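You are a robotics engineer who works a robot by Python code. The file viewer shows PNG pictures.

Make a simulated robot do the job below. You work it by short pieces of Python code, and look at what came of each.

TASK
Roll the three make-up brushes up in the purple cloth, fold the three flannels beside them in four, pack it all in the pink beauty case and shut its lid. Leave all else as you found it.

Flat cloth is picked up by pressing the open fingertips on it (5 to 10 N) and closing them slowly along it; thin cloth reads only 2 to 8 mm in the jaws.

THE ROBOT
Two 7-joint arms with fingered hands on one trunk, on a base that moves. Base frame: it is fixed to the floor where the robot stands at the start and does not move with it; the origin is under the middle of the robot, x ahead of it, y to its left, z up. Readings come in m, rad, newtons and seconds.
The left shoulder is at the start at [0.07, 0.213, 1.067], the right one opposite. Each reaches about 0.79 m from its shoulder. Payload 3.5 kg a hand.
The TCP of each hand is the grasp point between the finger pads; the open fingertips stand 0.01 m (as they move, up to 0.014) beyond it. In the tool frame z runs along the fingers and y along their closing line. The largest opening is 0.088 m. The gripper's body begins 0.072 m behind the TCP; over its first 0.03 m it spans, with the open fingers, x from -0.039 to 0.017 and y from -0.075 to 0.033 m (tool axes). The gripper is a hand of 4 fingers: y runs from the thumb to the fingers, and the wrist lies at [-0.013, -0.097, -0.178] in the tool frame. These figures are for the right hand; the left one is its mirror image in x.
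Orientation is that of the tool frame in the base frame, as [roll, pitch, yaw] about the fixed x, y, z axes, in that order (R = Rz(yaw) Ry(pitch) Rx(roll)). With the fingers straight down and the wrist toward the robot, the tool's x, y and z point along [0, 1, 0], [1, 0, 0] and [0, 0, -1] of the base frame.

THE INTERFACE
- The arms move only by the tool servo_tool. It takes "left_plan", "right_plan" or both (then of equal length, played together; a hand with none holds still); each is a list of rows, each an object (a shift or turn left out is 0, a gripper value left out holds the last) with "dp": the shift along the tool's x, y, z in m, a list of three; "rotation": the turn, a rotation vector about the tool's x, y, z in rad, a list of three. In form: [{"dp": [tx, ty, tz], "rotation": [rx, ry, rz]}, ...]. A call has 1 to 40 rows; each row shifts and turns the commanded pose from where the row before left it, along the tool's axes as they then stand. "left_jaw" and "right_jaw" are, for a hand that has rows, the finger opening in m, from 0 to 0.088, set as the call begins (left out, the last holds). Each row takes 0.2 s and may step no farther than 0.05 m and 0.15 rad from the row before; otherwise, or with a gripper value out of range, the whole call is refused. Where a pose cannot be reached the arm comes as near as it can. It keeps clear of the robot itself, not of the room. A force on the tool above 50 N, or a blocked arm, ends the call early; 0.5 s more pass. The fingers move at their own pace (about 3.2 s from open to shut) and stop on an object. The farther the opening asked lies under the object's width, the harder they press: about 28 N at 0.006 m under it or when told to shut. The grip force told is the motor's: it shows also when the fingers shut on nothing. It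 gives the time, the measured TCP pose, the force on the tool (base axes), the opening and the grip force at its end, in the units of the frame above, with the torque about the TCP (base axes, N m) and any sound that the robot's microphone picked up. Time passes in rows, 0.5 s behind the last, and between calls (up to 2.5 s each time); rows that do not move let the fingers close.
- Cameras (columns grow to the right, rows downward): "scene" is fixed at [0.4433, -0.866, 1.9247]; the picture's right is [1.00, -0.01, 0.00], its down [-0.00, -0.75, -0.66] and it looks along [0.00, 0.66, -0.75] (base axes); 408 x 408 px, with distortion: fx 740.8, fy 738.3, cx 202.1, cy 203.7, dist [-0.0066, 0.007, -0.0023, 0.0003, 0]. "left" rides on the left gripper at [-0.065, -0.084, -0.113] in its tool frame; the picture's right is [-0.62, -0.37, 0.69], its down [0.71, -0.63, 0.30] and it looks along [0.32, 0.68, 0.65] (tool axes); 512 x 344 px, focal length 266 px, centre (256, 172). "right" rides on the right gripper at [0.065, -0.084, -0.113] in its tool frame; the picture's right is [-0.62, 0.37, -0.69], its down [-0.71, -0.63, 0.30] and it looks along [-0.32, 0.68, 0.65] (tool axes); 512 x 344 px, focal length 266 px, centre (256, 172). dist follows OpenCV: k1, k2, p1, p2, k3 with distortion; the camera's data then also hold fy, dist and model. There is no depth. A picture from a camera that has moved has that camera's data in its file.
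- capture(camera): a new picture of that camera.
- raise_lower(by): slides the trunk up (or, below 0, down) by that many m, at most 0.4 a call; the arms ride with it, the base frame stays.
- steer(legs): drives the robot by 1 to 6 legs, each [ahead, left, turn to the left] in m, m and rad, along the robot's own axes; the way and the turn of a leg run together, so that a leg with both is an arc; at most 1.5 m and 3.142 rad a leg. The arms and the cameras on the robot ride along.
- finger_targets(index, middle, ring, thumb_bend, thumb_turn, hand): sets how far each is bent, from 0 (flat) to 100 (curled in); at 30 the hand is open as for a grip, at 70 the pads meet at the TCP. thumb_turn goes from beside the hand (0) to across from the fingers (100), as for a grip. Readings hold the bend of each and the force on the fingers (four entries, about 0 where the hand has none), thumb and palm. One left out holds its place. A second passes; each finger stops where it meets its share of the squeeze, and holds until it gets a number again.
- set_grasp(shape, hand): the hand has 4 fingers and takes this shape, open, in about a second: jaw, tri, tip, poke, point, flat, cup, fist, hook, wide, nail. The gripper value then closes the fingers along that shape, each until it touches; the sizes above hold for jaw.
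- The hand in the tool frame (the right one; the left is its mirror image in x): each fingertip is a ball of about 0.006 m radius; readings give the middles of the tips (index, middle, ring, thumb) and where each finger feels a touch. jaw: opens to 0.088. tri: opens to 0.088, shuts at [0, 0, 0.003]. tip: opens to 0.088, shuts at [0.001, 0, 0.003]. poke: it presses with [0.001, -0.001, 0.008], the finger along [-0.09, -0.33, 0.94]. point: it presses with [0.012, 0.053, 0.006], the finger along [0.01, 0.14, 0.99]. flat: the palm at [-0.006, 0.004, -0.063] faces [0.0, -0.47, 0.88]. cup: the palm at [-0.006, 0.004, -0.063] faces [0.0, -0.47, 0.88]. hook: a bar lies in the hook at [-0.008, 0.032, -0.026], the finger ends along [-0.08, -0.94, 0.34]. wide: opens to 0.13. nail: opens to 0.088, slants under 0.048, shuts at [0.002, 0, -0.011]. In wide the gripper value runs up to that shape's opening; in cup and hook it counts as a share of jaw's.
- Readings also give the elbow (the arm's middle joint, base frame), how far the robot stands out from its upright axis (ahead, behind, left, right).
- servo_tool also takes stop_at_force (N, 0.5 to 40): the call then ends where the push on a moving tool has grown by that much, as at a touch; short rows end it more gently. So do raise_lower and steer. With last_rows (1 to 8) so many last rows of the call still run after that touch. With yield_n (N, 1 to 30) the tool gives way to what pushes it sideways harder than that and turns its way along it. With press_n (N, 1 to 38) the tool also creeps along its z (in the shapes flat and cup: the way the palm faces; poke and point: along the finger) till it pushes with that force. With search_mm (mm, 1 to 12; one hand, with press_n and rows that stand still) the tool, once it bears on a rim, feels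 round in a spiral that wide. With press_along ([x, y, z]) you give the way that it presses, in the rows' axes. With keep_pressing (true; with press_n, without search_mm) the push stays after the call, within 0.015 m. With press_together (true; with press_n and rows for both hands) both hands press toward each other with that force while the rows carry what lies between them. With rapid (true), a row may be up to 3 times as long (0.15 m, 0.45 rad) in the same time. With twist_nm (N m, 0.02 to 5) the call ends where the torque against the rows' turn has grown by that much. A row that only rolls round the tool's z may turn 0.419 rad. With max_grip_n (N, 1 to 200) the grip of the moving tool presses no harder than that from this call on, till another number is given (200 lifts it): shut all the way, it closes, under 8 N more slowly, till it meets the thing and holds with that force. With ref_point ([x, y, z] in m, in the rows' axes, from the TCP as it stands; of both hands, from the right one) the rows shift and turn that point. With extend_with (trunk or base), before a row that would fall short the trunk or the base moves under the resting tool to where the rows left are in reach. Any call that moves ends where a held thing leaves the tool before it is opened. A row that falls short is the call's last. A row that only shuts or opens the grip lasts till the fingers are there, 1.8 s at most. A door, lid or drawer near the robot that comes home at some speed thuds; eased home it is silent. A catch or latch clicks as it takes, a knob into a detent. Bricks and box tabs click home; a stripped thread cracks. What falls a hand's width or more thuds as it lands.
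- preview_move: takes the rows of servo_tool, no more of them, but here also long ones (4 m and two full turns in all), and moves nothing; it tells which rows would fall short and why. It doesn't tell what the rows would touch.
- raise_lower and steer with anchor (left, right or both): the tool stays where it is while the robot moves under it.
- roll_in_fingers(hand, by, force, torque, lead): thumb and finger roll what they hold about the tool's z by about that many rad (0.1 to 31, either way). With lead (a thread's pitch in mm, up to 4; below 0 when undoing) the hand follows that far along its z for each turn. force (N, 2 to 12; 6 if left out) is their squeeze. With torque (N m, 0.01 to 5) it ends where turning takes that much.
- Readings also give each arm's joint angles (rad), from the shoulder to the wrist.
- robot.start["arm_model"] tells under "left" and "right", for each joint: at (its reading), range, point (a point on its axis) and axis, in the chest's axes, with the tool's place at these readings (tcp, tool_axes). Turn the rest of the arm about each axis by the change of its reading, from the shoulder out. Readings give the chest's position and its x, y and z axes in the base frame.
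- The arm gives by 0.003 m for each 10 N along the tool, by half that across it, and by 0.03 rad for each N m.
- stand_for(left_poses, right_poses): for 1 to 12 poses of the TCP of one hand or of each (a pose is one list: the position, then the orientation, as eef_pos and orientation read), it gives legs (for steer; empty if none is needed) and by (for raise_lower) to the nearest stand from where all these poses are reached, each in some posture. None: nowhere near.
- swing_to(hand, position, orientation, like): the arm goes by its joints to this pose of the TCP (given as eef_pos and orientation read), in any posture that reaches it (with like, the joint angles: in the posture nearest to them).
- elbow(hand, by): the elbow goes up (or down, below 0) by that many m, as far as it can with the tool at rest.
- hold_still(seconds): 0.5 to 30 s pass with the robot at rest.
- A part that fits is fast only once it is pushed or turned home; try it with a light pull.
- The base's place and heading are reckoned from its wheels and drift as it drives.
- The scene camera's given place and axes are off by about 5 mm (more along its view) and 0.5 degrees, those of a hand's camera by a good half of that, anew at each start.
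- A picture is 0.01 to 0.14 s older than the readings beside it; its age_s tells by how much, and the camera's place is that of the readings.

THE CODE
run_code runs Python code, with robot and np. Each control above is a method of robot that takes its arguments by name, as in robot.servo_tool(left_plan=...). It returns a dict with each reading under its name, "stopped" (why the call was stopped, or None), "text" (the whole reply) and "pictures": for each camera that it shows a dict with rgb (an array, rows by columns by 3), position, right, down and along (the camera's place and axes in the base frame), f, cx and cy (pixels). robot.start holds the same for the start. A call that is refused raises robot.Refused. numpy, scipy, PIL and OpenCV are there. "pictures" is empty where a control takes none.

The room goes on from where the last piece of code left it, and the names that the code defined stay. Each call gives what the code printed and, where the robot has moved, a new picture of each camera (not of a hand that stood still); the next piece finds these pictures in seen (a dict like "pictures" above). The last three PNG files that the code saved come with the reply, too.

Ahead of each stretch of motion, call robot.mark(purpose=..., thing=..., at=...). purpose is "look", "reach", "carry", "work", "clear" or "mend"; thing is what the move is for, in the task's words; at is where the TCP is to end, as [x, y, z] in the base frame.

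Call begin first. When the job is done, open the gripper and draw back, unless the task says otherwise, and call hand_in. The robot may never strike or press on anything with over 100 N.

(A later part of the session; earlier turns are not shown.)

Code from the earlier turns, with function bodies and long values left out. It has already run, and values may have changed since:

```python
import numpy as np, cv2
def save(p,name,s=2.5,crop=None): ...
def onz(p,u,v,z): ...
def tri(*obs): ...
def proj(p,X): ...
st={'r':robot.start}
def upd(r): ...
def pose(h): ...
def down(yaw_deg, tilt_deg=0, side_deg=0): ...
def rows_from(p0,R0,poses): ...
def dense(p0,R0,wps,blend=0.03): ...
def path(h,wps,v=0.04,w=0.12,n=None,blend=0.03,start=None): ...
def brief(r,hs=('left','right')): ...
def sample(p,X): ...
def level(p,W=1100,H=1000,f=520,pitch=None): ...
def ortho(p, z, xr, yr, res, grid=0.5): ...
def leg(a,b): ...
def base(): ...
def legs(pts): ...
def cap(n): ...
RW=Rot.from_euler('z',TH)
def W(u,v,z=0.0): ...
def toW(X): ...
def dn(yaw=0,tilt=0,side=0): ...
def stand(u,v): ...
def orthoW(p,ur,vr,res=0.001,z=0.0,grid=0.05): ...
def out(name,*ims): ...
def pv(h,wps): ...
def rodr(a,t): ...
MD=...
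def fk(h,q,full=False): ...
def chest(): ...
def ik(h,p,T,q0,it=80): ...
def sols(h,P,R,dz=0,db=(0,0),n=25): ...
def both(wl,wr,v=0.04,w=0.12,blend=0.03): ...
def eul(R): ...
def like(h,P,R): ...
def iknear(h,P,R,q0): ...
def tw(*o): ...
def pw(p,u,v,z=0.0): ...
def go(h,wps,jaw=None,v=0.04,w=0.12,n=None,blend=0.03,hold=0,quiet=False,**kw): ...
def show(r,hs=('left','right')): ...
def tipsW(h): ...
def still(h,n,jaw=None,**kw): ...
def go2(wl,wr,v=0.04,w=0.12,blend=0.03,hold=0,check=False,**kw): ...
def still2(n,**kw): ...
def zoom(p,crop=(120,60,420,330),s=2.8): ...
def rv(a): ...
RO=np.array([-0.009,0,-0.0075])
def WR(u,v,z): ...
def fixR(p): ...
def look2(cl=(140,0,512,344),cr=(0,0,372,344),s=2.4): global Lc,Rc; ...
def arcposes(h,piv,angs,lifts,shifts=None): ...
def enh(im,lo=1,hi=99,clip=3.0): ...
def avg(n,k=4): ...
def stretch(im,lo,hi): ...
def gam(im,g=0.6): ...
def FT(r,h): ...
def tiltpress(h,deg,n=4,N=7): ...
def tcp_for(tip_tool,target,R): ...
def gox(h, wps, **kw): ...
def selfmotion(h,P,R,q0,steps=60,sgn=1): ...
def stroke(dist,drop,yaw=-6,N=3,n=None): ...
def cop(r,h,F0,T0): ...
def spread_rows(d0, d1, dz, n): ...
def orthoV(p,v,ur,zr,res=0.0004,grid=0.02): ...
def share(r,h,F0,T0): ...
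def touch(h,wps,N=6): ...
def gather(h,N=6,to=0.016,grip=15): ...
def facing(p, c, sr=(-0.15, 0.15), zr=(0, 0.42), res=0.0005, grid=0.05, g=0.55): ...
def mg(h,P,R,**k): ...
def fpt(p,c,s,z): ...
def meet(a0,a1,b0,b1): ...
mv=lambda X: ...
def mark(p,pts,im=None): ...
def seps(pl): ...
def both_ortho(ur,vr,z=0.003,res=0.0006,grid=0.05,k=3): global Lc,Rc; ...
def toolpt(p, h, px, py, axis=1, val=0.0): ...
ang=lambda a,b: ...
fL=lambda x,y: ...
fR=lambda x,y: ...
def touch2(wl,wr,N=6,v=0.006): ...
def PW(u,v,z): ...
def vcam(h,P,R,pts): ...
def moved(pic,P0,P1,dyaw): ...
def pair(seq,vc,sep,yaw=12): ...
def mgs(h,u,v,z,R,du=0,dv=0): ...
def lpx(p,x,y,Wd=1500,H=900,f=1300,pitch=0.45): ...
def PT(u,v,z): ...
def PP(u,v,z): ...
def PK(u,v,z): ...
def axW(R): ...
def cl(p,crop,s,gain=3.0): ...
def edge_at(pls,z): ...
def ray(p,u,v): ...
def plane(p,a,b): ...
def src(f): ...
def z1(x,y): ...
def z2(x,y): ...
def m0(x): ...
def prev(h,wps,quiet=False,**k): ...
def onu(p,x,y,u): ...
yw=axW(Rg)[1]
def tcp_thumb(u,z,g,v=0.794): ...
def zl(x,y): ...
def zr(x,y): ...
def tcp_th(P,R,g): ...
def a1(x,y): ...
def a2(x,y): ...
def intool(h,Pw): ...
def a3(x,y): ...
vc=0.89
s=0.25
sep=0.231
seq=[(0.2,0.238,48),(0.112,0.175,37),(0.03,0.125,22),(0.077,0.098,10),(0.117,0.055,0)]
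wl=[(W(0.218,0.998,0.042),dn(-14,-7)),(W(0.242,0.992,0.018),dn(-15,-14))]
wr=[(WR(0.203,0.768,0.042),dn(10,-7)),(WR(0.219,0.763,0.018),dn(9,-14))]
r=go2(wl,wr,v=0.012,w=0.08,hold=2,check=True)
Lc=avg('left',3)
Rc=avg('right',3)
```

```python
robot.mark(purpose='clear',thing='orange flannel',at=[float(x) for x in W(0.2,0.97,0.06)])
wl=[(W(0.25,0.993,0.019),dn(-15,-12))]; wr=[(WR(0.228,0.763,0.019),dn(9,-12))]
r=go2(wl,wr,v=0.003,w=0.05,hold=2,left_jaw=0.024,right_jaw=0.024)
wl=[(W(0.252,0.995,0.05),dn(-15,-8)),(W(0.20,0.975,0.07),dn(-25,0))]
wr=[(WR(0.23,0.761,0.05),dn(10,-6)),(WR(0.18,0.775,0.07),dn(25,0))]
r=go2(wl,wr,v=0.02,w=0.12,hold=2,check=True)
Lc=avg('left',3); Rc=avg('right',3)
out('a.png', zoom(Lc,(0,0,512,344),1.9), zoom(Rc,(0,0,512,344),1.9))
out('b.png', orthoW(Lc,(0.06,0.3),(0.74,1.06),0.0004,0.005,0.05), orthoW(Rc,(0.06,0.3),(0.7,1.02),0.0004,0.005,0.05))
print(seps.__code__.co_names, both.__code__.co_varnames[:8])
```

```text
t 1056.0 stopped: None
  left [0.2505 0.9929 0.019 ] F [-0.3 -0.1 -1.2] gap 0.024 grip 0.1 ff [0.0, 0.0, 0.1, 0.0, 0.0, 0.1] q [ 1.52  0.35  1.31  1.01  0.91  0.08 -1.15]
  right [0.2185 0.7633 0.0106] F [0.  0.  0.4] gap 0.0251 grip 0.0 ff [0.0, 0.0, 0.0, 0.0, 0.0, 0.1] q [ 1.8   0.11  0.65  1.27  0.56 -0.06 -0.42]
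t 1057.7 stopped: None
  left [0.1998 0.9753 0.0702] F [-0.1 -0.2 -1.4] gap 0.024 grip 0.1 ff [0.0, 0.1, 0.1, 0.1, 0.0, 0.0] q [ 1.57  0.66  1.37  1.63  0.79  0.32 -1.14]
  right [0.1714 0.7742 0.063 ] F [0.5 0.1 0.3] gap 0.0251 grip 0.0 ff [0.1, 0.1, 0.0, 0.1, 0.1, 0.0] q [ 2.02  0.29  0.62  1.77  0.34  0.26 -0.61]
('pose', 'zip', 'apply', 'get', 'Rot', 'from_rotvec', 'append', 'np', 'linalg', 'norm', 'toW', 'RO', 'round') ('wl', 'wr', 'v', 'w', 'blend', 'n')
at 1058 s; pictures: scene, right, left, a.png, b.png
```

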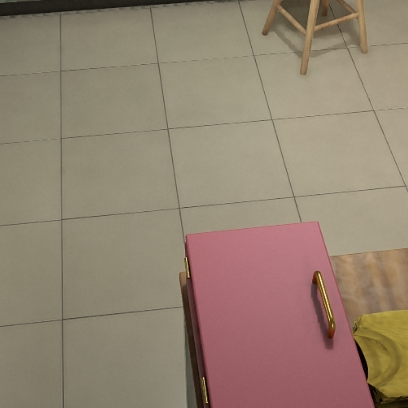

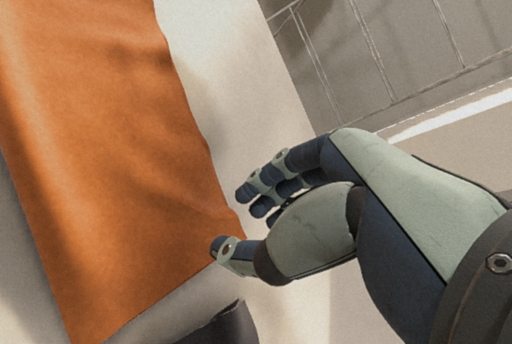

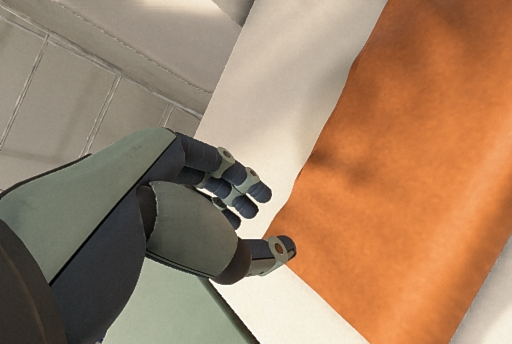

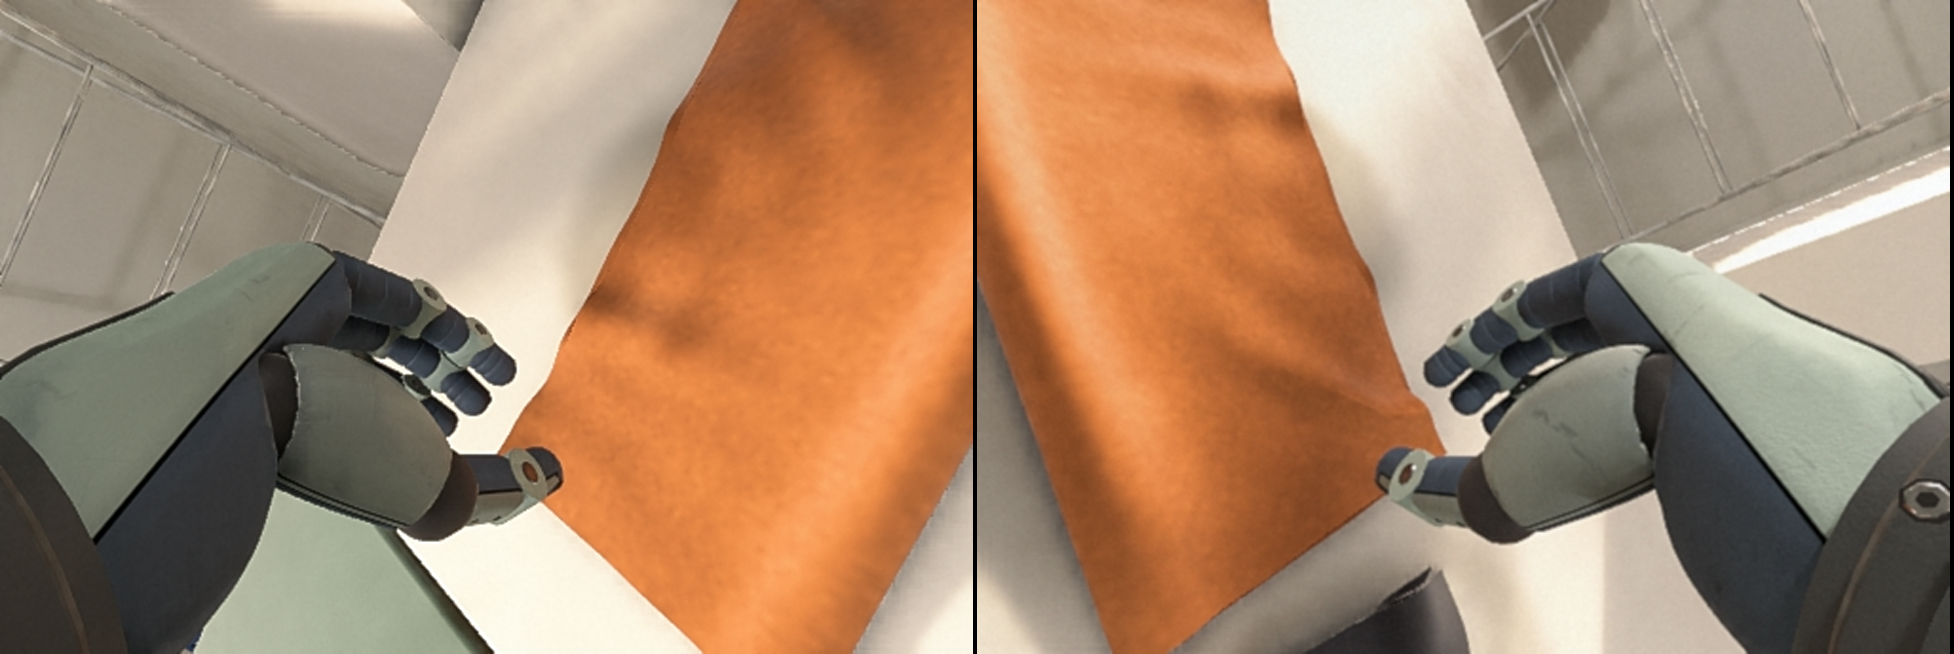

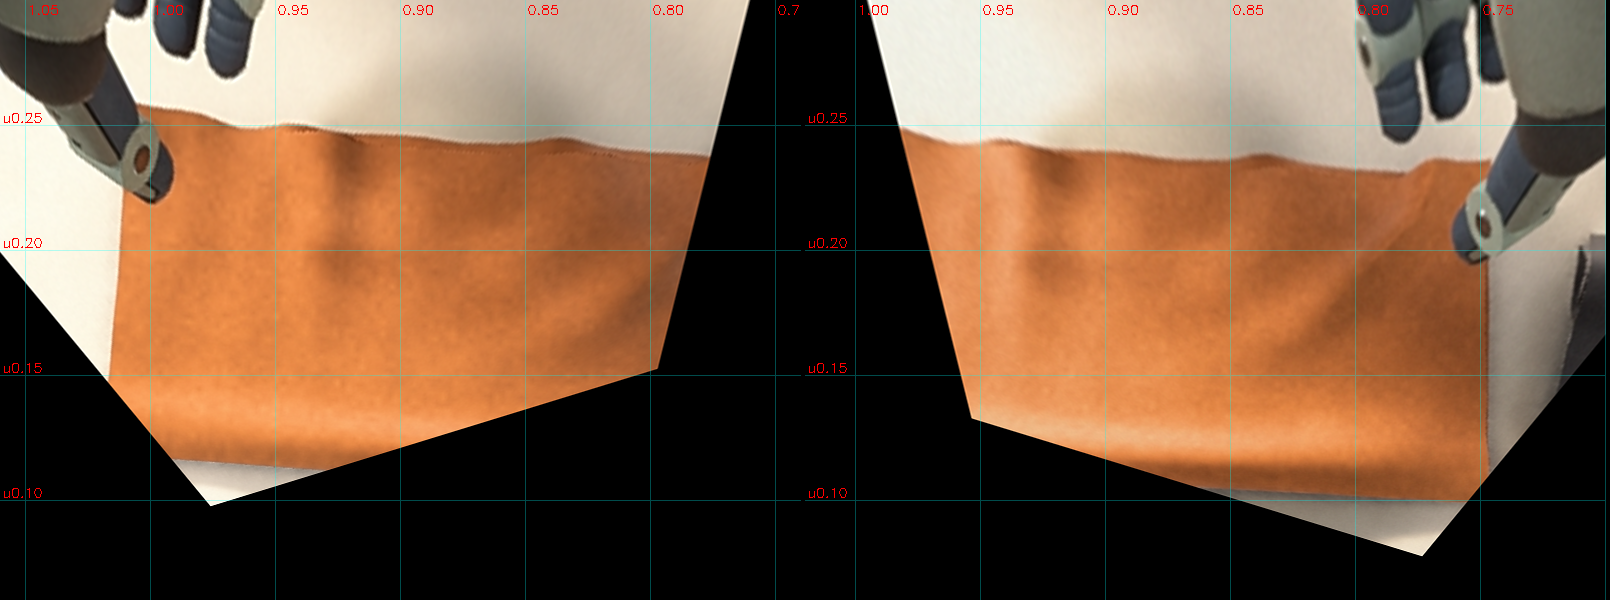

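```python
def prev2(wl,wr,quiet=False,**k):
    pl=both(wl,wr,**k)
    if isinstance(pl,dict): r=robot.preview_move(**pl)
    else: r=robot.preview_move(left_plan=pl[0],right_plan=pl[1])
    t=r['text'].split('left fingertips')[0].strip()
    if not quiet: print(t[:330])
    return t
def rotpts(z=0.009):
    wl=[];wr=[]
    for f in np.linspace(0,1,7):
        a=np.radians(86+94*f); e=np.array([np.cos(a),np.sin(a)])
        c=np.array([0.177+(0.103-0.177)*f**1.5, 0.88+0.04*f*(1-f)*1.5-0.03*f**2])
        pl=c+0.075*e; pr=c-(0.097+0.002*f)*e
        wl.append((W(*pl,z),dn(-65+45*f,-3))); wr.append((WR(*pr,z),dn(10+55*f,-3)))
    return wl,wr
wl,wr=rotpts()
for a,b in zip(wl,wr): print(toW(a[0]).round(3),(toW(b[0])-RO).round(3))
prev2(wl,wr,v=0.02)
d,dz=0.067,-0.07
for sd,tl,s_ in [(30,44,0.095),(35,44,0.095),(40,40,0.095),(30,38,0.095)]:
    RL=dn(0,tl,-sd); RR=dn(0,tl,sd)
    def two(u,z,t=None,sd_=None):
        RL=dn(0,tl if t is None else t,-(sd if sd_ is None else sd_)); RR=dn(0,tl if t is None else t,(sd if sd_ is None else sd_))
        return (W(u+d,0.85+s_/2,z+dz),RL),(WR(u+d,0.85-s_/2,z+dz),RR)
    seq2=[two(0.0,0.08,20),two(0.0,-0.008),two(0.022,-0.008),two(0.02,0.03),two(-0.012,0.012),two(0.02,0.15,25),two(0.09,0.11,0),two(0.145,0.022,-12)]
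    print(sd,tl,end=' '); prev2([wl[-1]]+[a for a,b in seq2],[wr[-1]]+[b for a,b in seq2],v=0.03,w=0.14)
```

```text
[0.182 0.955 0.009] [0.17  0.783 0.009]
[0.157 0.961 0.009] [0.192 0.792 0.009]
[0.128 0.957 0.009] [0.208 0.803 0.009]
[0.1   0.942 0.009] [0.218 0.816 0.009]
[0.073 0.919 0.009] [0.221 0.829 0.009]
[0.048 0.888 0.009] [0.216 0.841 0.009]
[0.028 0.85  0.009] [0.202 0.85  0.009]
every row is in reach
30 44 every row is in reach
35 44 every row is in reach
40 40 every row is in reach
30 38 every row is in reach
at 1058 s; pictures: scene
```

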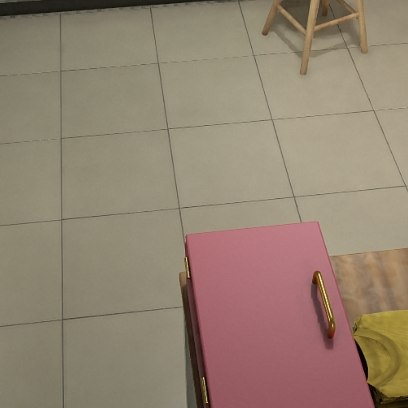

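```python
wl,wr=rotpts(0.024)
robot.mark(purpose='reach',thing='orange flannel',at=[float(x) for x in W(0.182,0.955,0.009)])
r=go2(wl[:1],wr[:1],v=0.015,w=0.12,left_jaw=0.01,right_jaw=0.01)
wl,wr=rotpts(0.0085)
r=go2(wl[:1],wr[:1],v=0.004,stop_at_force=3)
r=robot.servo_tool(left_plan=[{'dp':[0,0,0]}]*3,right_plan=[{'dp':[0,0,0]}]*3,press_n=3); upd(r); show(r)
print(tipsW('left')[:,2],tipsW('right')[:,2]-RO[2])
zl_=toW(pose('left')[0])[2]; zr_=toW(pose('right')[0])[2]-RO[2]
wl=rotpts(zl_)[0]; wr=rotpts(zr_)[1]
robot.mark(purpose='work',thing='orange flannel',at=[float(x) for x in wl[-1][0]])
r=go2(wl[1:],wr[1:],v=0.011,w=0.08,press_n=3,hold=1)
Lc=avg('left',2); Rc=avg('right',2)
out('a.png', zoom(Lc,(0,0,512,344),1.9), zoom(Rc,(0,0,512,344),1.9))
out('b.png', orthoW(Lc,(-0.06,0.28),(0.7,1.0),0.0004,0.005,0.05), orthoW(Rc,(-0.06,0.28),(0.7,1.0),0.0004,0.005,0.05))
```

```text
t 1059.8 stopped: None
  left [0.1813 0.9549 0.0241] F [-0.1 -0.3 -1.2] gap 0.01 grip 0.0 ff [0.0, 0.0, 0.1, 0.1, 0.1, 0.1] q [ 1.54  0.56  1.25  1.36  0.65 -0.22 -1.81]
  right [0.1609 0.7837 0.0163] F [ 0.3 -0.   0.3] gap 0.0103 grip 0.1 ff [0.0, 0.0, 0.0, 0.0, 0.1, 0.0] q [ 1.88  0.18  0.68  1.7   0.56  0.37 -0.28]
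t 1062.1 stopped: stopped in row 6 (left hand): the force on the tool changed by as much as was asked; the commanded pose now lies on the row's line, as far along as the tool got
  left [0.1829 0.955  0.0108] F [-0.6 -0.3  0.7] gap 0.0084 grip 0.2 ff [0.0, 0.0, 0.1, 0.1, 0.1, 0.0] q [ 1.52  0.54  1.23  1.33  0.63 -0.22 -1.82]
  right [0.1612 0.7833 0.0015] F [ 1.  -0.3  1.7] gap 0.0103 grip 0.0 ff [0.0, 0.0, 0.0, 0.0, 0.0, 0.0] q [ 1.85  0.16  0.67  1.67  0.54  0.38 -0.28]
t 1063.0 stopped: None
  left [0.183  0.9549 0.0106] F [-0.2  0.   3.1] gap 0.0086 grip 0.0 ff [0.0, 0.1, 0.0, 0.0, 0.0, 0.0] q [ 1.52  0.54  1.23  1.33  0.63 -0.22 -1.82]
  right [0.1612 0.7832 0.0014] F [0.9 0.3 3.7] gap 0.0103 grip 0.0 ff [0.0, 0.0, 0.0, 0.0, 0.0, 0.1] q [ 1.84  0.16  0.67  1.67  0.53  0.38 -0.28]
[0.0057 0.007  0.0086 0.0087] [0.005  0.0056 0.0079 0.0067]
t 1067.9 stopped: None
  left [0.0285 0.8509 0.0109] F [1.4 1.3 3.6] gap 0.0095 grip 0.1 ff [0.0, 0.0, 0.0, 0.1, 0.0, 0.0] q [ 1.48  0.26  1.28  2.02  1.18  0.8  -0.26]
  right [0.1929 0.8499 0.0019] F [ 0.3 -0.4  2.9] gap 0.01 grip 0.1 ff [0.0, 0.0, 0.1, 0.0, 0.1, 0.1] q [ 1.76  0.04  0.5   1.22 -0.04 -0.3  -1.13]
at 1068 s; pictures: scene, right, left, a.png, b.png
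```

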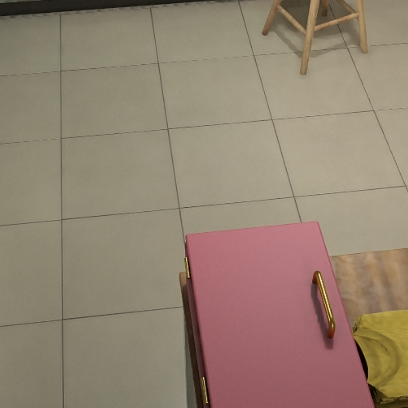

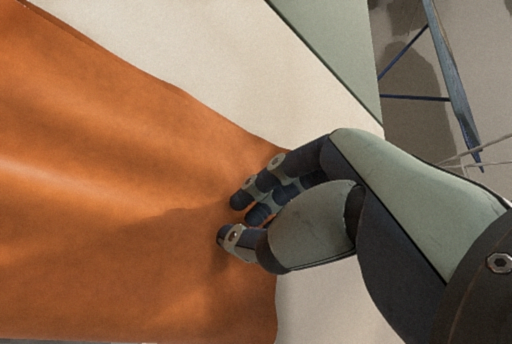

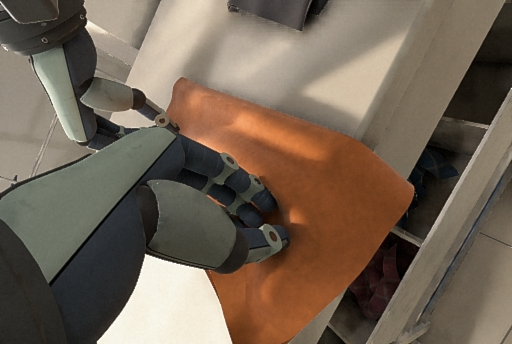

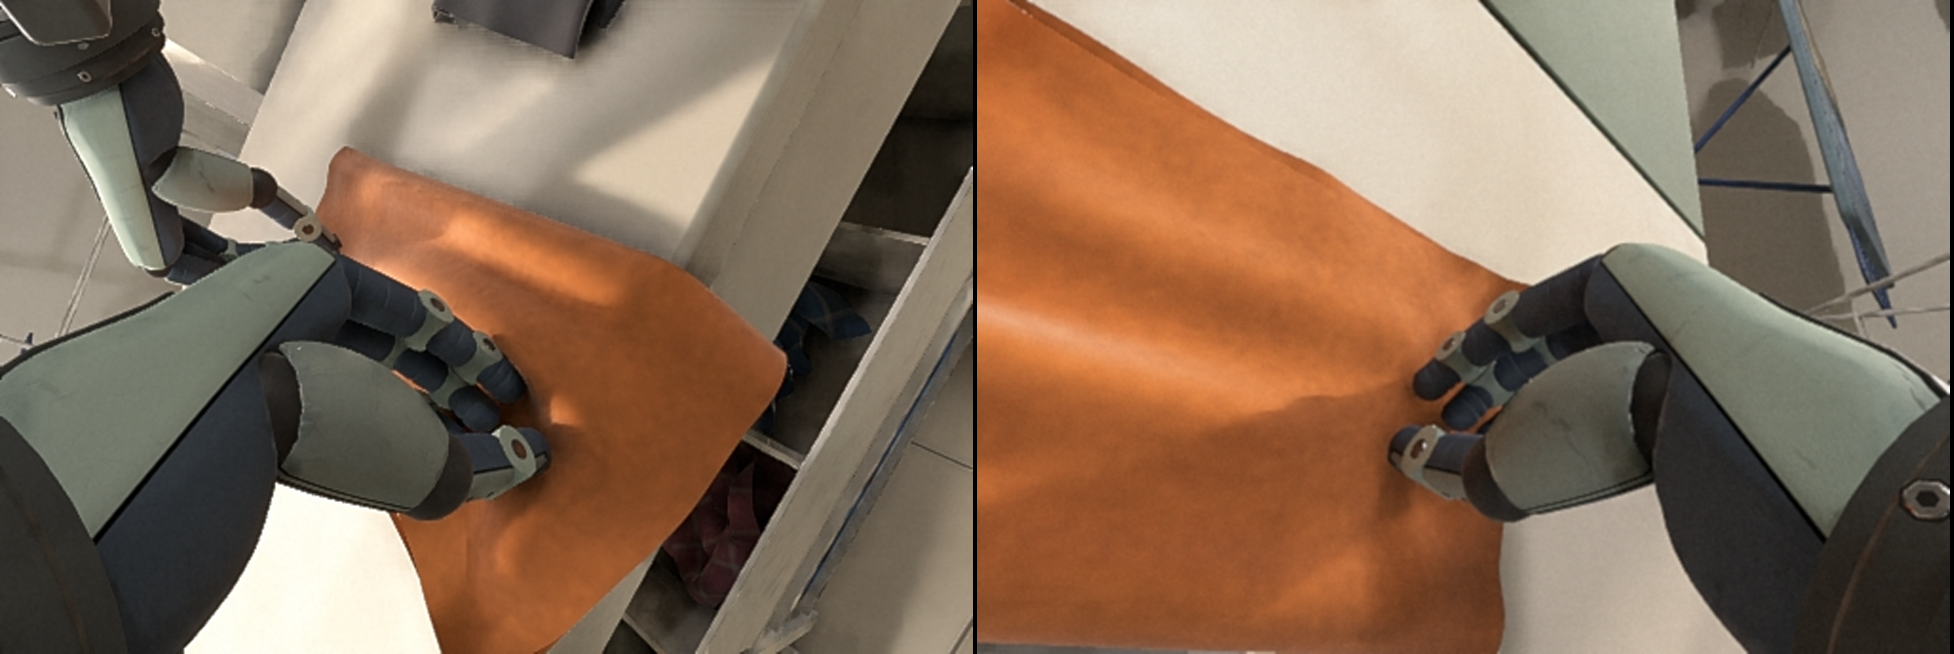

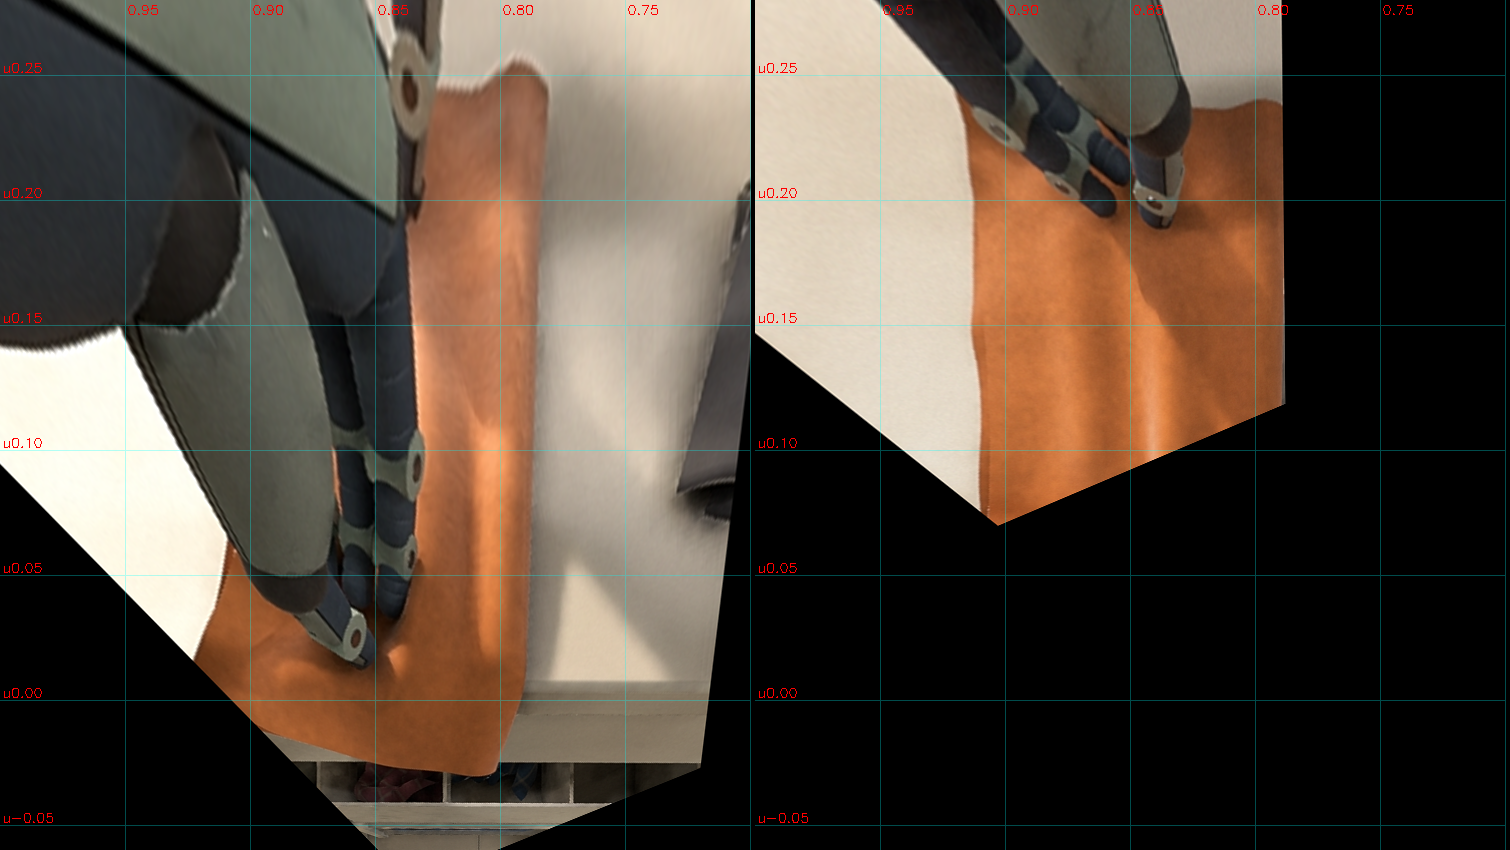

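```python
wl=[(W(0.024,0.85,zl_),dn(2,-3))]; wr=[(WR(0.199,0.852,zr_),dn(65,-3))]
r=go2(wl,wr,v=0.005,w=0.07,press_n=3,hold=1,check=True)
robot.mark(purpose='reach',thing='orange flannel',at=[float(x) for x in W(-0.012,0.90,0.012)])
r=robot.raise_lower(by=0.075); upd(r)
r=robot.steer(legs=[[-0.067,0,0]]); upd(r); show(r); print(toW(np.r_[base()[:2],0]))
Lc=avg('left',2); Rc=avg('right',2)
out('a.png', zoom(Lc,(0,0,512,344),1.9), zoom(Rc,(0,0,512,344),1.9))
out('b.png', orthoW(Lc,(-0.06,0.28),(0.7,1.0),0.0004,0.005,0.05), orthoW(Rc,(-0.06,0.28),(0.7,1.0),0.0004,0.005,0.05))
```

```text
t 1070.5 stopped: None
  left [0.0232 0.8489 0.0107] F [ 0.6 -0.1  3. ] gap 0.0078 grip 0.1 ff [0.0, 0.0, 0.0, 0.0, 0.1, 0.0] q [1.55 0.01 1.2  1.94 1.5  0.7  0.48]
  right [0.1898 0.8511 0.0014] F [ 0.6 -0.5  3.2] gap 0.0105 grip 0.1 ff [0.0, 0.0, 0.0, 0.0, 0.0, 0.0] q [ 1.76  0.04  0.5   1.23 -0.04 -0.28 -1.12]
t 1073.7 stopped: None
  left [-0.0467  0.8479  0.0842] F [-0.9 -0.5 -1.4] gap 0.0089 grip 0.2 ff [0.1, 0.1, 0.1, 0.0, 0.0, 0.0] q [1.56 0.   1.17 1.94 1.46 0.69 0.48]
  right [0.1205 0.8502 0.0761] F [ 0.3  1.  -0.4] gap 0.0111 grip 0.0 ff [0.0, 0.0, 0.0, 0.0, 0.1, 0.1] q [ 1.76  0.03  0.48  1.23 -0.05 -0.28 -1.11]
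[-0.443   0.8517 -0.843 ]
at 1074 s; pictures: scene, right, left, a.png, b.png
```

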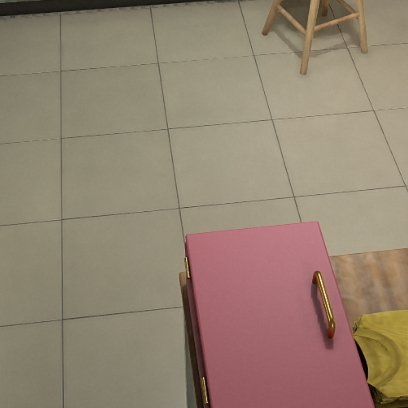

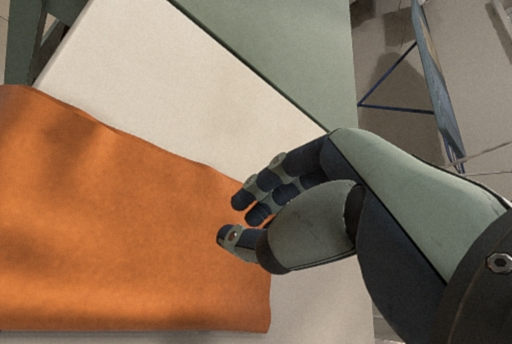

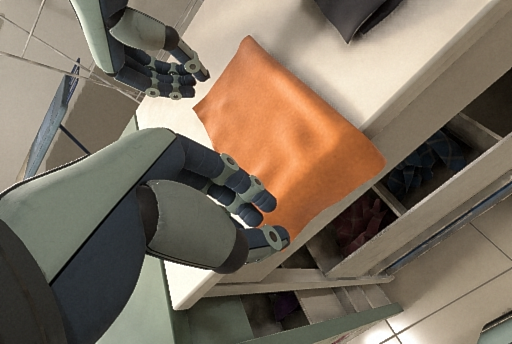

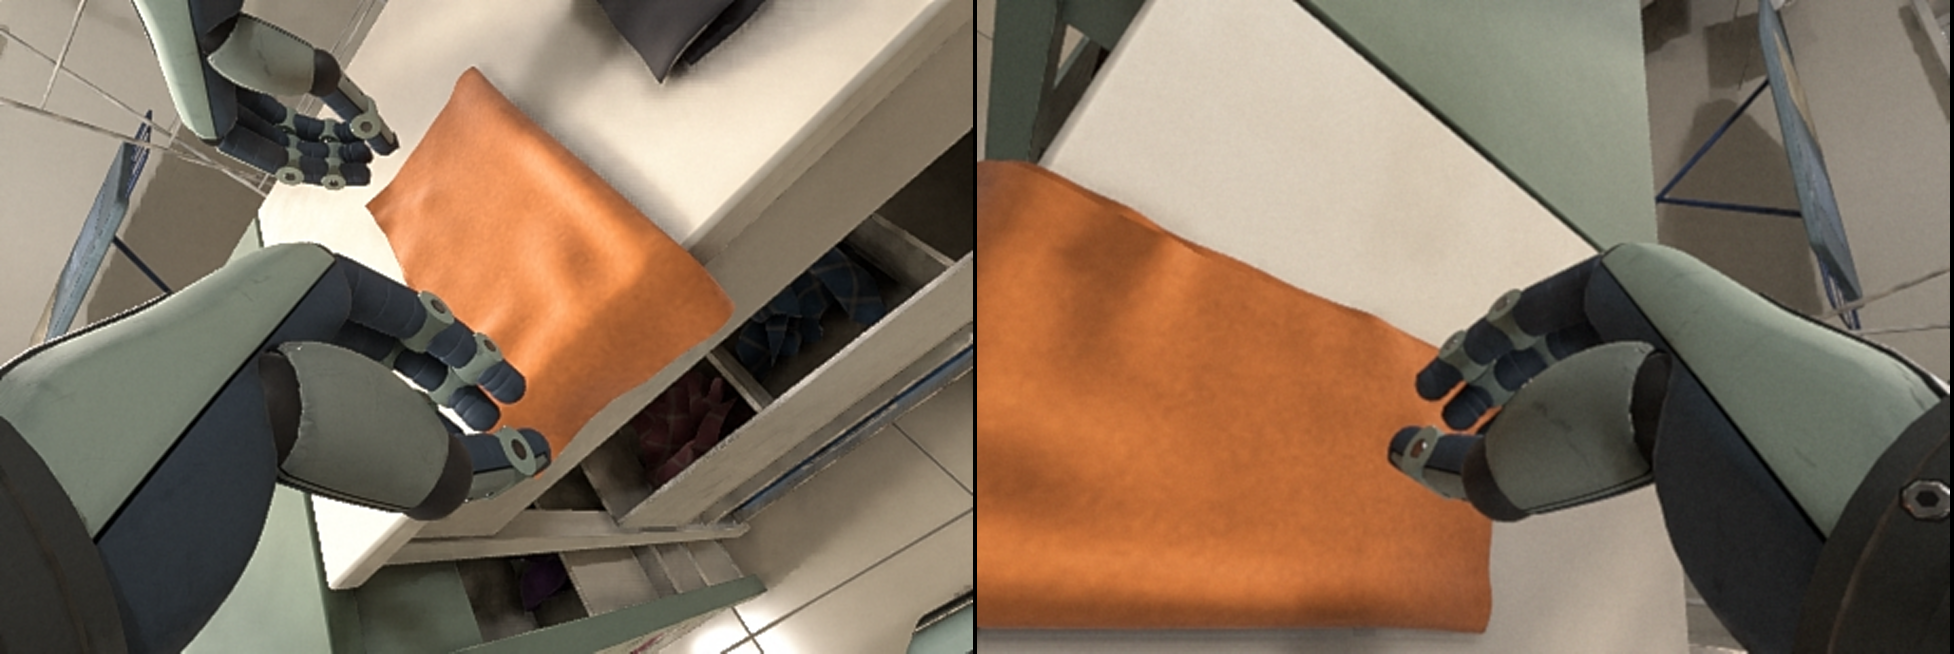

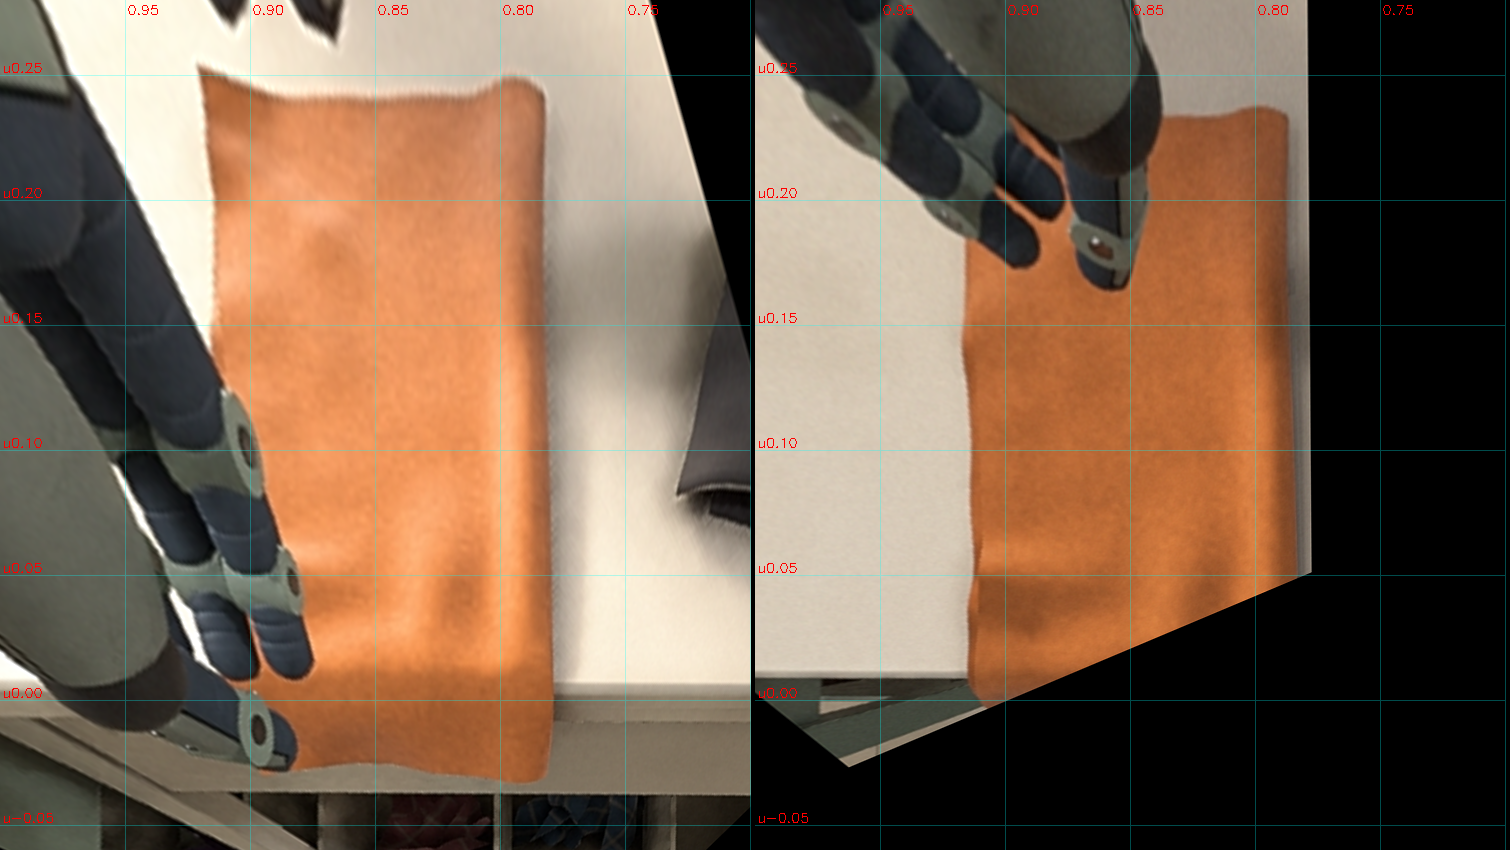

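```python
print(yw, RO)
pl=avg('left');pr=avg('right');ps=avg('scene')
out('a.png',zoom(pl,(0,0,512,344),1.9),zoom(pr,(0,0,512,344),1.9))
out('b.png',orthoW(pl,(-0.1,0.35),(0.65,1.05),0.0007,0.004),orthoW(pr,(-0.1,0.35),(0.65,1.05),0.0007,0.004))
show(st['r']);print(base(), toW([base()[0],base()[1],0]))
print([k for k in st['r']])
```

```text
[ 0.72 -0.    0.69] [-0.009   0.     -0.0075]
t 1073.7 stopped: None
  left [-0.0467  0.8479  0.0842] F [-0.9 -0.5 -1.4] gap 0.0089 grip 0.2 ff [0.1, 0.1, 0.1, 0.0, 0.0, 0.0] q [1.56 0.   1.17 1.94 1.46 0.69 0.48]
  right [0.1205 0.8502 0.0761] F [ 0.3  1.  -0.4] gap 0.0111 grip 0.0 ff [0.0, 0.0, 0.0, 0.0, 0.1, 0.1] q [ 1.76  0.03  0.48  1.23 -0.05 -0.28 -1.11]
[ 1.3633 -1.1945 -3.012 ] [-0.443   0.8517 -0.843 ]
['stopped', 'text', 't', 'left_eef_pos', 'left_orientation', 'left_force', 'left_ft_torque', 'left_finger_gap', 'left_gripper_force', 'left_shape', 'left_bend', 'left_finger forces', 'left_fingertips', 'left_joint angles', 'left_elbow', 'right_eef_pos', 'right_orientation', 'right_force', 'right_ft_torque', 'right_finger_gap', 'right_gripper_force', 'right_shape', 'right_bend', 'right_finger forces', 'right_fingertips', 'right_joint angles', 'right_elbow', 'trunk travel left (down, up)', 'robot x, y, heading', 'stands out', 'chest position', 'chest axes', 'pictures', 'arm_model', "right joints allow a turn about the tool's z of", 'cut short', "left joints allow a turn about the tool's z of", 'stopped in row 8 (left hand)', 'left_mean force', 'left_touch', 'right_mean force', 'right_touch', 'left_still pressing with', 'stopped in row 6 (right hand)', 'stopped in row 4 (right hand)', 'stopped in row 3 (right hand)', 'right hand out of reach, approached as far as the arm can', 'stopped in row 8 (right hand)', 'stopped in row 7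 (left hand)', 'stopped in row 5 (left hand)', 'stopped in row 9 (right hand)', 'stopped in row 3 (left hand)', 'stopped in row 7 (right hand)', 'stopped in row 5 (right hand)', 'stopped in row 9 (left hand)', 'stopped in row 12 (right hand)', 'stopped in row 4 (left hand)', 'stopped in row 15 (right hand)', 'stopped in row 6 (left hand)', 'stopped in row 11 (left hand)']
at 1074 s; pictures: a.png, b.png
```

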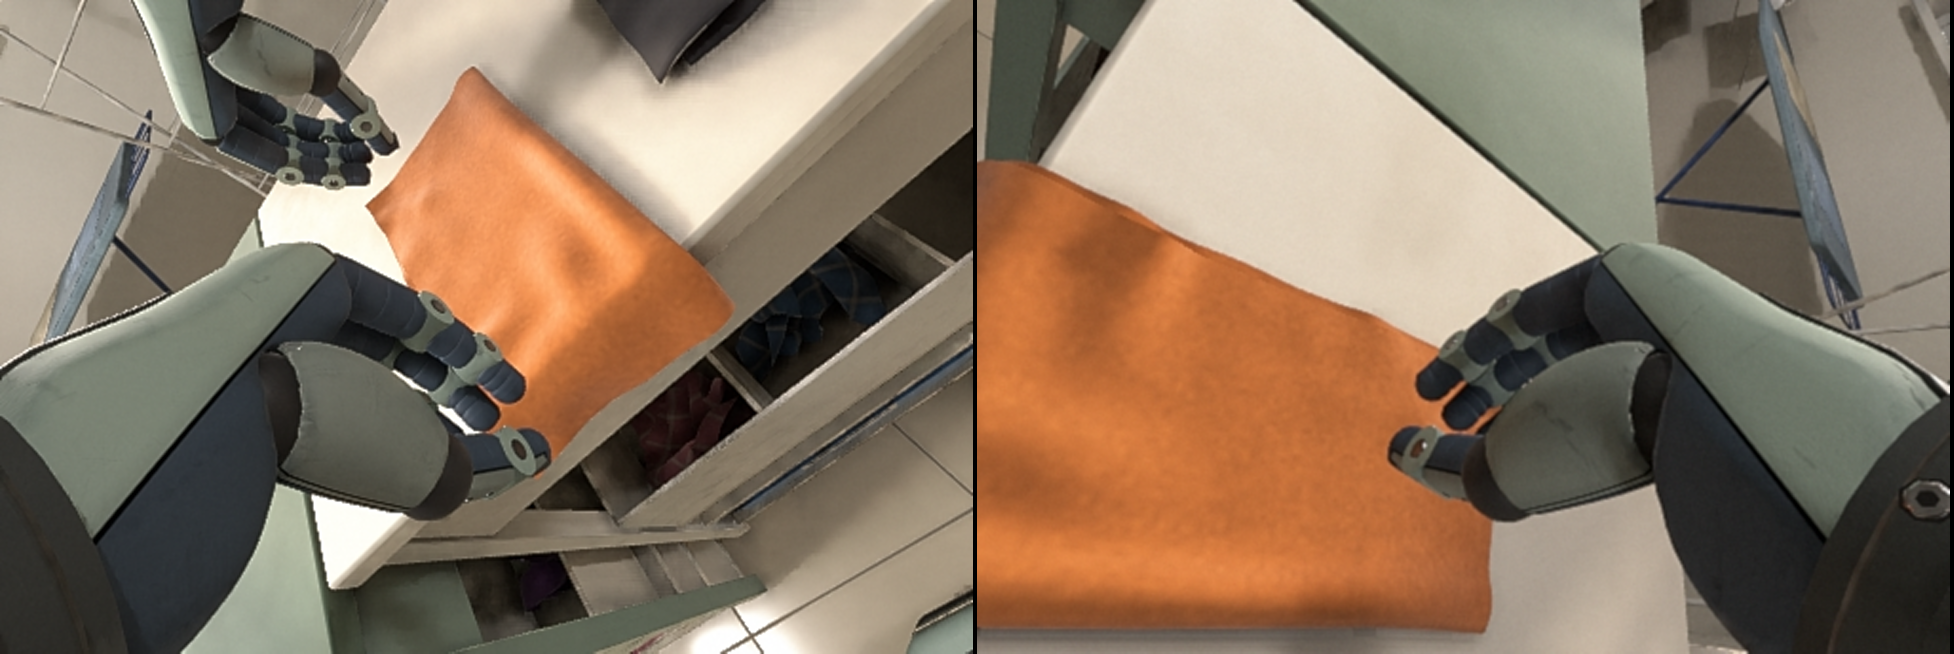

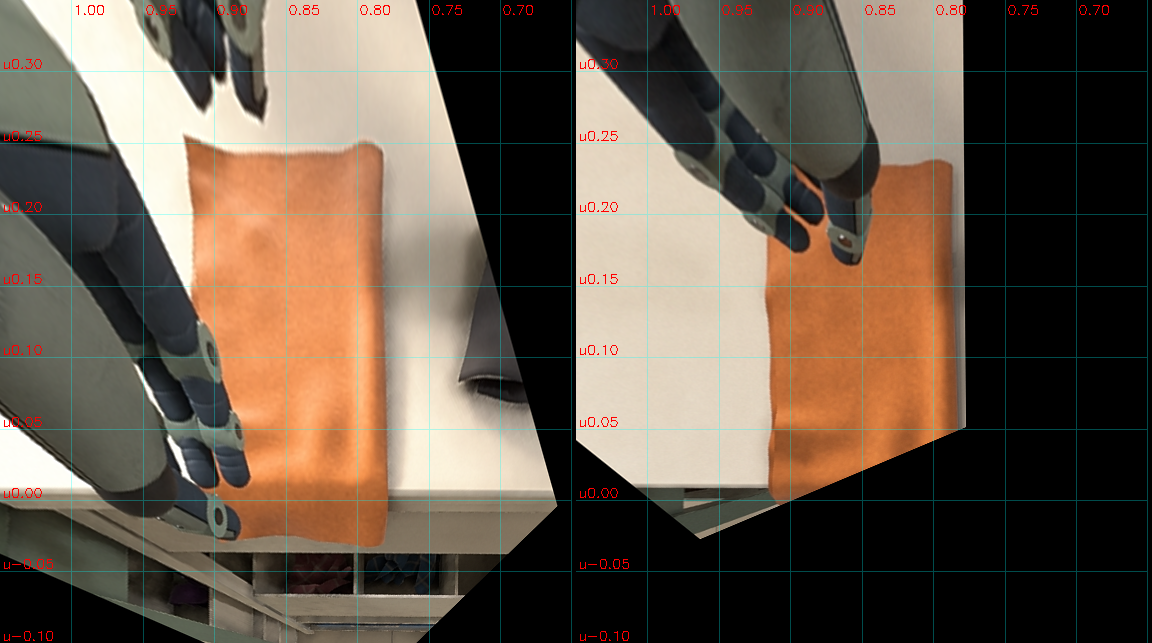

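```python
RL=dn(0,44,-30);RR=dn(0,44,30)
ROv=RW.apply(RO)
def thL(u,z,g,v): return (tcp_thumb(u,z,g,v),RL)
def thR(u,z,g,v): return (tcp_thumb(u,z,g,v)+ROv,RR)
vl,vr=0.895,0.80;g=0.078
wl=[(W(-0.05,0.89,0.075),dn(0,20,-18)),(W(-0.04,vl,0.045),dn(0,40,-30)),thL(-0.06,-0.025,g,vl)]
wr=[(WR(0.03,0.79,0.095),dn(25,15,18)),(WR(-0.035,vr,0.05),dn(0,40,30)),thR(-0.06,-0.025,g,vr)]
t=prev2(wl,wr,v=0.035)
print(seps(both(wl,wr,0.035)))
if 'every row' in t:
    robot.mark(purpose='reach',thing='orange flannel',at=list(wl[-1][0]))
    go2(wl,wr,v=0.035,left_jaw=g,right_jaw=g,hold=2,stop_at_force=None) if False else go2(wl,wr,v=0.035,left_jaw=g,right_jaw=g,hold=1)
    pl2=avg('left');pr2=avg('right')
    out('a.png',zoom(pl2,(0,0,512,344),1.9),zoom(pr2,(0,0,512,344),1.9))
    print(tipsW('left'),tipsW('right')-RO)
```

```text
left hand would fall short: row 7, 8, 9, 10, 11 (row 7: joint 2, 5 at its end (1 is at the shoulder); short by 0.003 m and 0.035 rad; another posture of the arm reaches the last pose; with extend_with the robot looks for a place from which the rows are in reach)
[0.17  0.16  0.149 0.14  0.134 0.13  0.129 0.127 0.119 0.111 0.104 0.099 0.096 0.095 0.095]
at 1074 s; pictures: scene
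```

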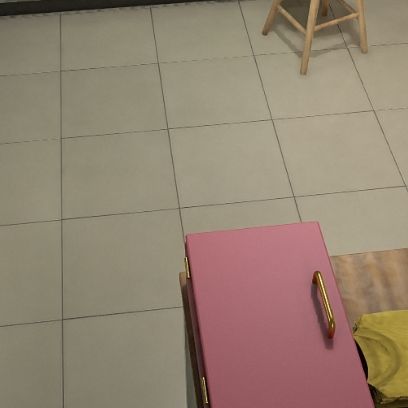

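```python
print(MD['left']['rg'].round(2).tolist())
for name,w in {'a':[(W(-0.05,0.90,0.075),dn(-10,15,-10)),(W(-0.04,vl,0.04),dn(-5,36,-24)),thL(-0.06,-0.025,g,vl)],
 'b':[(W(-0.04,0.895,0.06),dn(0,10,-25)),(W(-0.035,vl,0.03),dn(0,30,-30)),thL(-0.06,-0.025,g,vl)],
 'c':[(W(-0.03,0.895,0.08),dn(0,20,-18)),(W(-0.025,vl,0.05),dn(0,40,-30)),thL(-0.06,-0.025,g,vl)],
 'd':[(W(-0.05,0.895,0.06),dn(0,15,-10)),(W(-0.04,vl,0.03),dn(0,35,-20)),thL(-0.06,-0.025,g,vl)],
 }.items():
    print(name,end=' ');prev('left',w,v=0.035)
for s in (-20,-25,-30,-35):
  for t_ in (36,40,44):
    print(s,t_,mg('left',tcp_thumb(-0.06,-0.025,g,vl),dn(0,t_,s)))
```

```text
[[-1.15, 2.97], [-0.4, 2.57], [-2.57, 2.57], [0.03, 2.51], [-1.47, 1.47], [-2.01, 2.01], [-3.0, 3.0]]
a 10 every row is in reach
b 11 left hand would fall short: row 7, 8, 9, 10, 11 (row 7: joint 2, 5 at its end (1 is at the shoulder); short by 0.007 m and 0.087 rad; another posture of the arm reaches the last pose; with extend_with
c 11 every row is in reach
d 10 left hand would fall short: row 5, 6, 7, 8, 9, 10 (row 5: joint 2, 5 at its end (1 is at the shoulder); short by 0.008 m and 0.105 rad; another posture of the arm reaches the last pose; with extend_wi
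-20 36 (0.25, array([ 1.34, -0.15,  0.33,  1.8 ,  0.65,  1.76,  0.53]))
-20 40 (0.35, array([ 0.28,  0.53,  1.56,  1.69, -1.11,  0.29, -2.38]))
-20 44 (0.23, array([ 0.34,  0.5 ,  1.43,  1.61, -1.24,  0.26, -2.33]))
-25 36 (0.42, array([ 0.36,  0.6 ,  1.49,  1.73, -1.04,  0.34, -2.22]))
-25 40 (0.36, array([ 0.36,  0.57,  1.46,  1.67, -1.11,  0.27, -2.22]))
-25 44 (0.32, array([ 0.33,  0.54,  1.47,  1.61, -1.15,  0.18, -2.24]))
-30 36 (0.67, array([ 0.11,  0.6 ,  1.89,  1.74, -0.73,  0.15, -2.25]))
-30 40 (0.13, array([ 1.26, -0.21,  0.2 ,  1.69,  0.83,  1.88,  0.9 ]))
-30 44 (0.31, array([ 0.4 ,  0.57,  1.37,  1.57, -1.16,  0.15, -2.09]))
-35 36 (0.46, array([ 0.46,  0.65,  1.37,  1.67, -1.01,  0.21, -1.95]))
-35 40 (0.27, array([ 0.58,  0.58,  1.14,  1.58, -1.2 ,  0.23, -1.89]))
-35 44 (0.67, array([ 0.13,  0.59,  1.84,  1.6 , -0.8 , -0.09, -2.17]))
at 1074 s; pictures: scene
```

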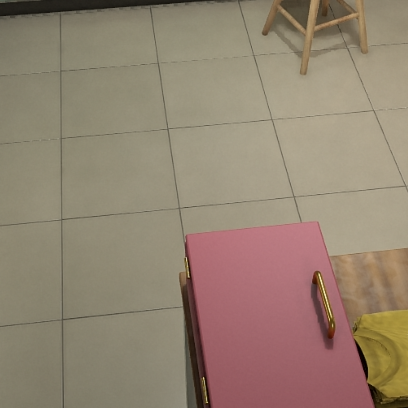

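```python
def chain(f,v,Wf,s):
    return [f(-0.03,-0.041,g,v),f(-0.011,-0.040,g,v),f(-0.012,0.0,g,v),f(-0.015,0.007,0.003,v),
      (Wf(-0.0,v,0.07),dn(0,40,s*28)),(Wf(0.04,v,0.13),dn(0,25,s*25)),(Wf(0.13,v,0.11),dn(0,0,s*22)),(Wf(0.20,v,0.03),dn(0,-12,s*20))]
A=[(W(-0.05,0.90,0.075),dn(-10,15,-10)),(W(-0.04,vl,0.04),dn(-5,36,-24)),thL(-0.06,-0.025,g,vl)]
C=[(W(-0.03,0.895,0.08),dn(0,20,-18)),(W(-0.025,vl,0.05),dn(0,40,-30)),thL(-0.06,-0.025,g,vl)]
for w in (A,C):
    prev2(w+chain(thL,vl,W,-1),wr+chain(thR,vr,WR,1),v=0.03,blend=0.005)
```

```text
left hand would fall short: row 21, 22, 23, 24, 25, 26, 27, 28, 29, 30 (row 21: joint 2 at its end (1 is at the shoulder); short by 0.022 m and 0.105 rad; another posture of the arm reaches the last pose; with extend_with the robot looks for a place from which the rows are in reach)
left hand would fall short: row 21, 22, 23, 24, 25, 26, 27, 28, 29, 30 (row 21: joint 2 at its end (1 is at the shoulder); short by 0.02 m and 0.087 rad; another posture of the arm reaches the last pose; with extend_with the robot looks for a place from which the rows are in reach)
at 1074 s; pictures: scene
```

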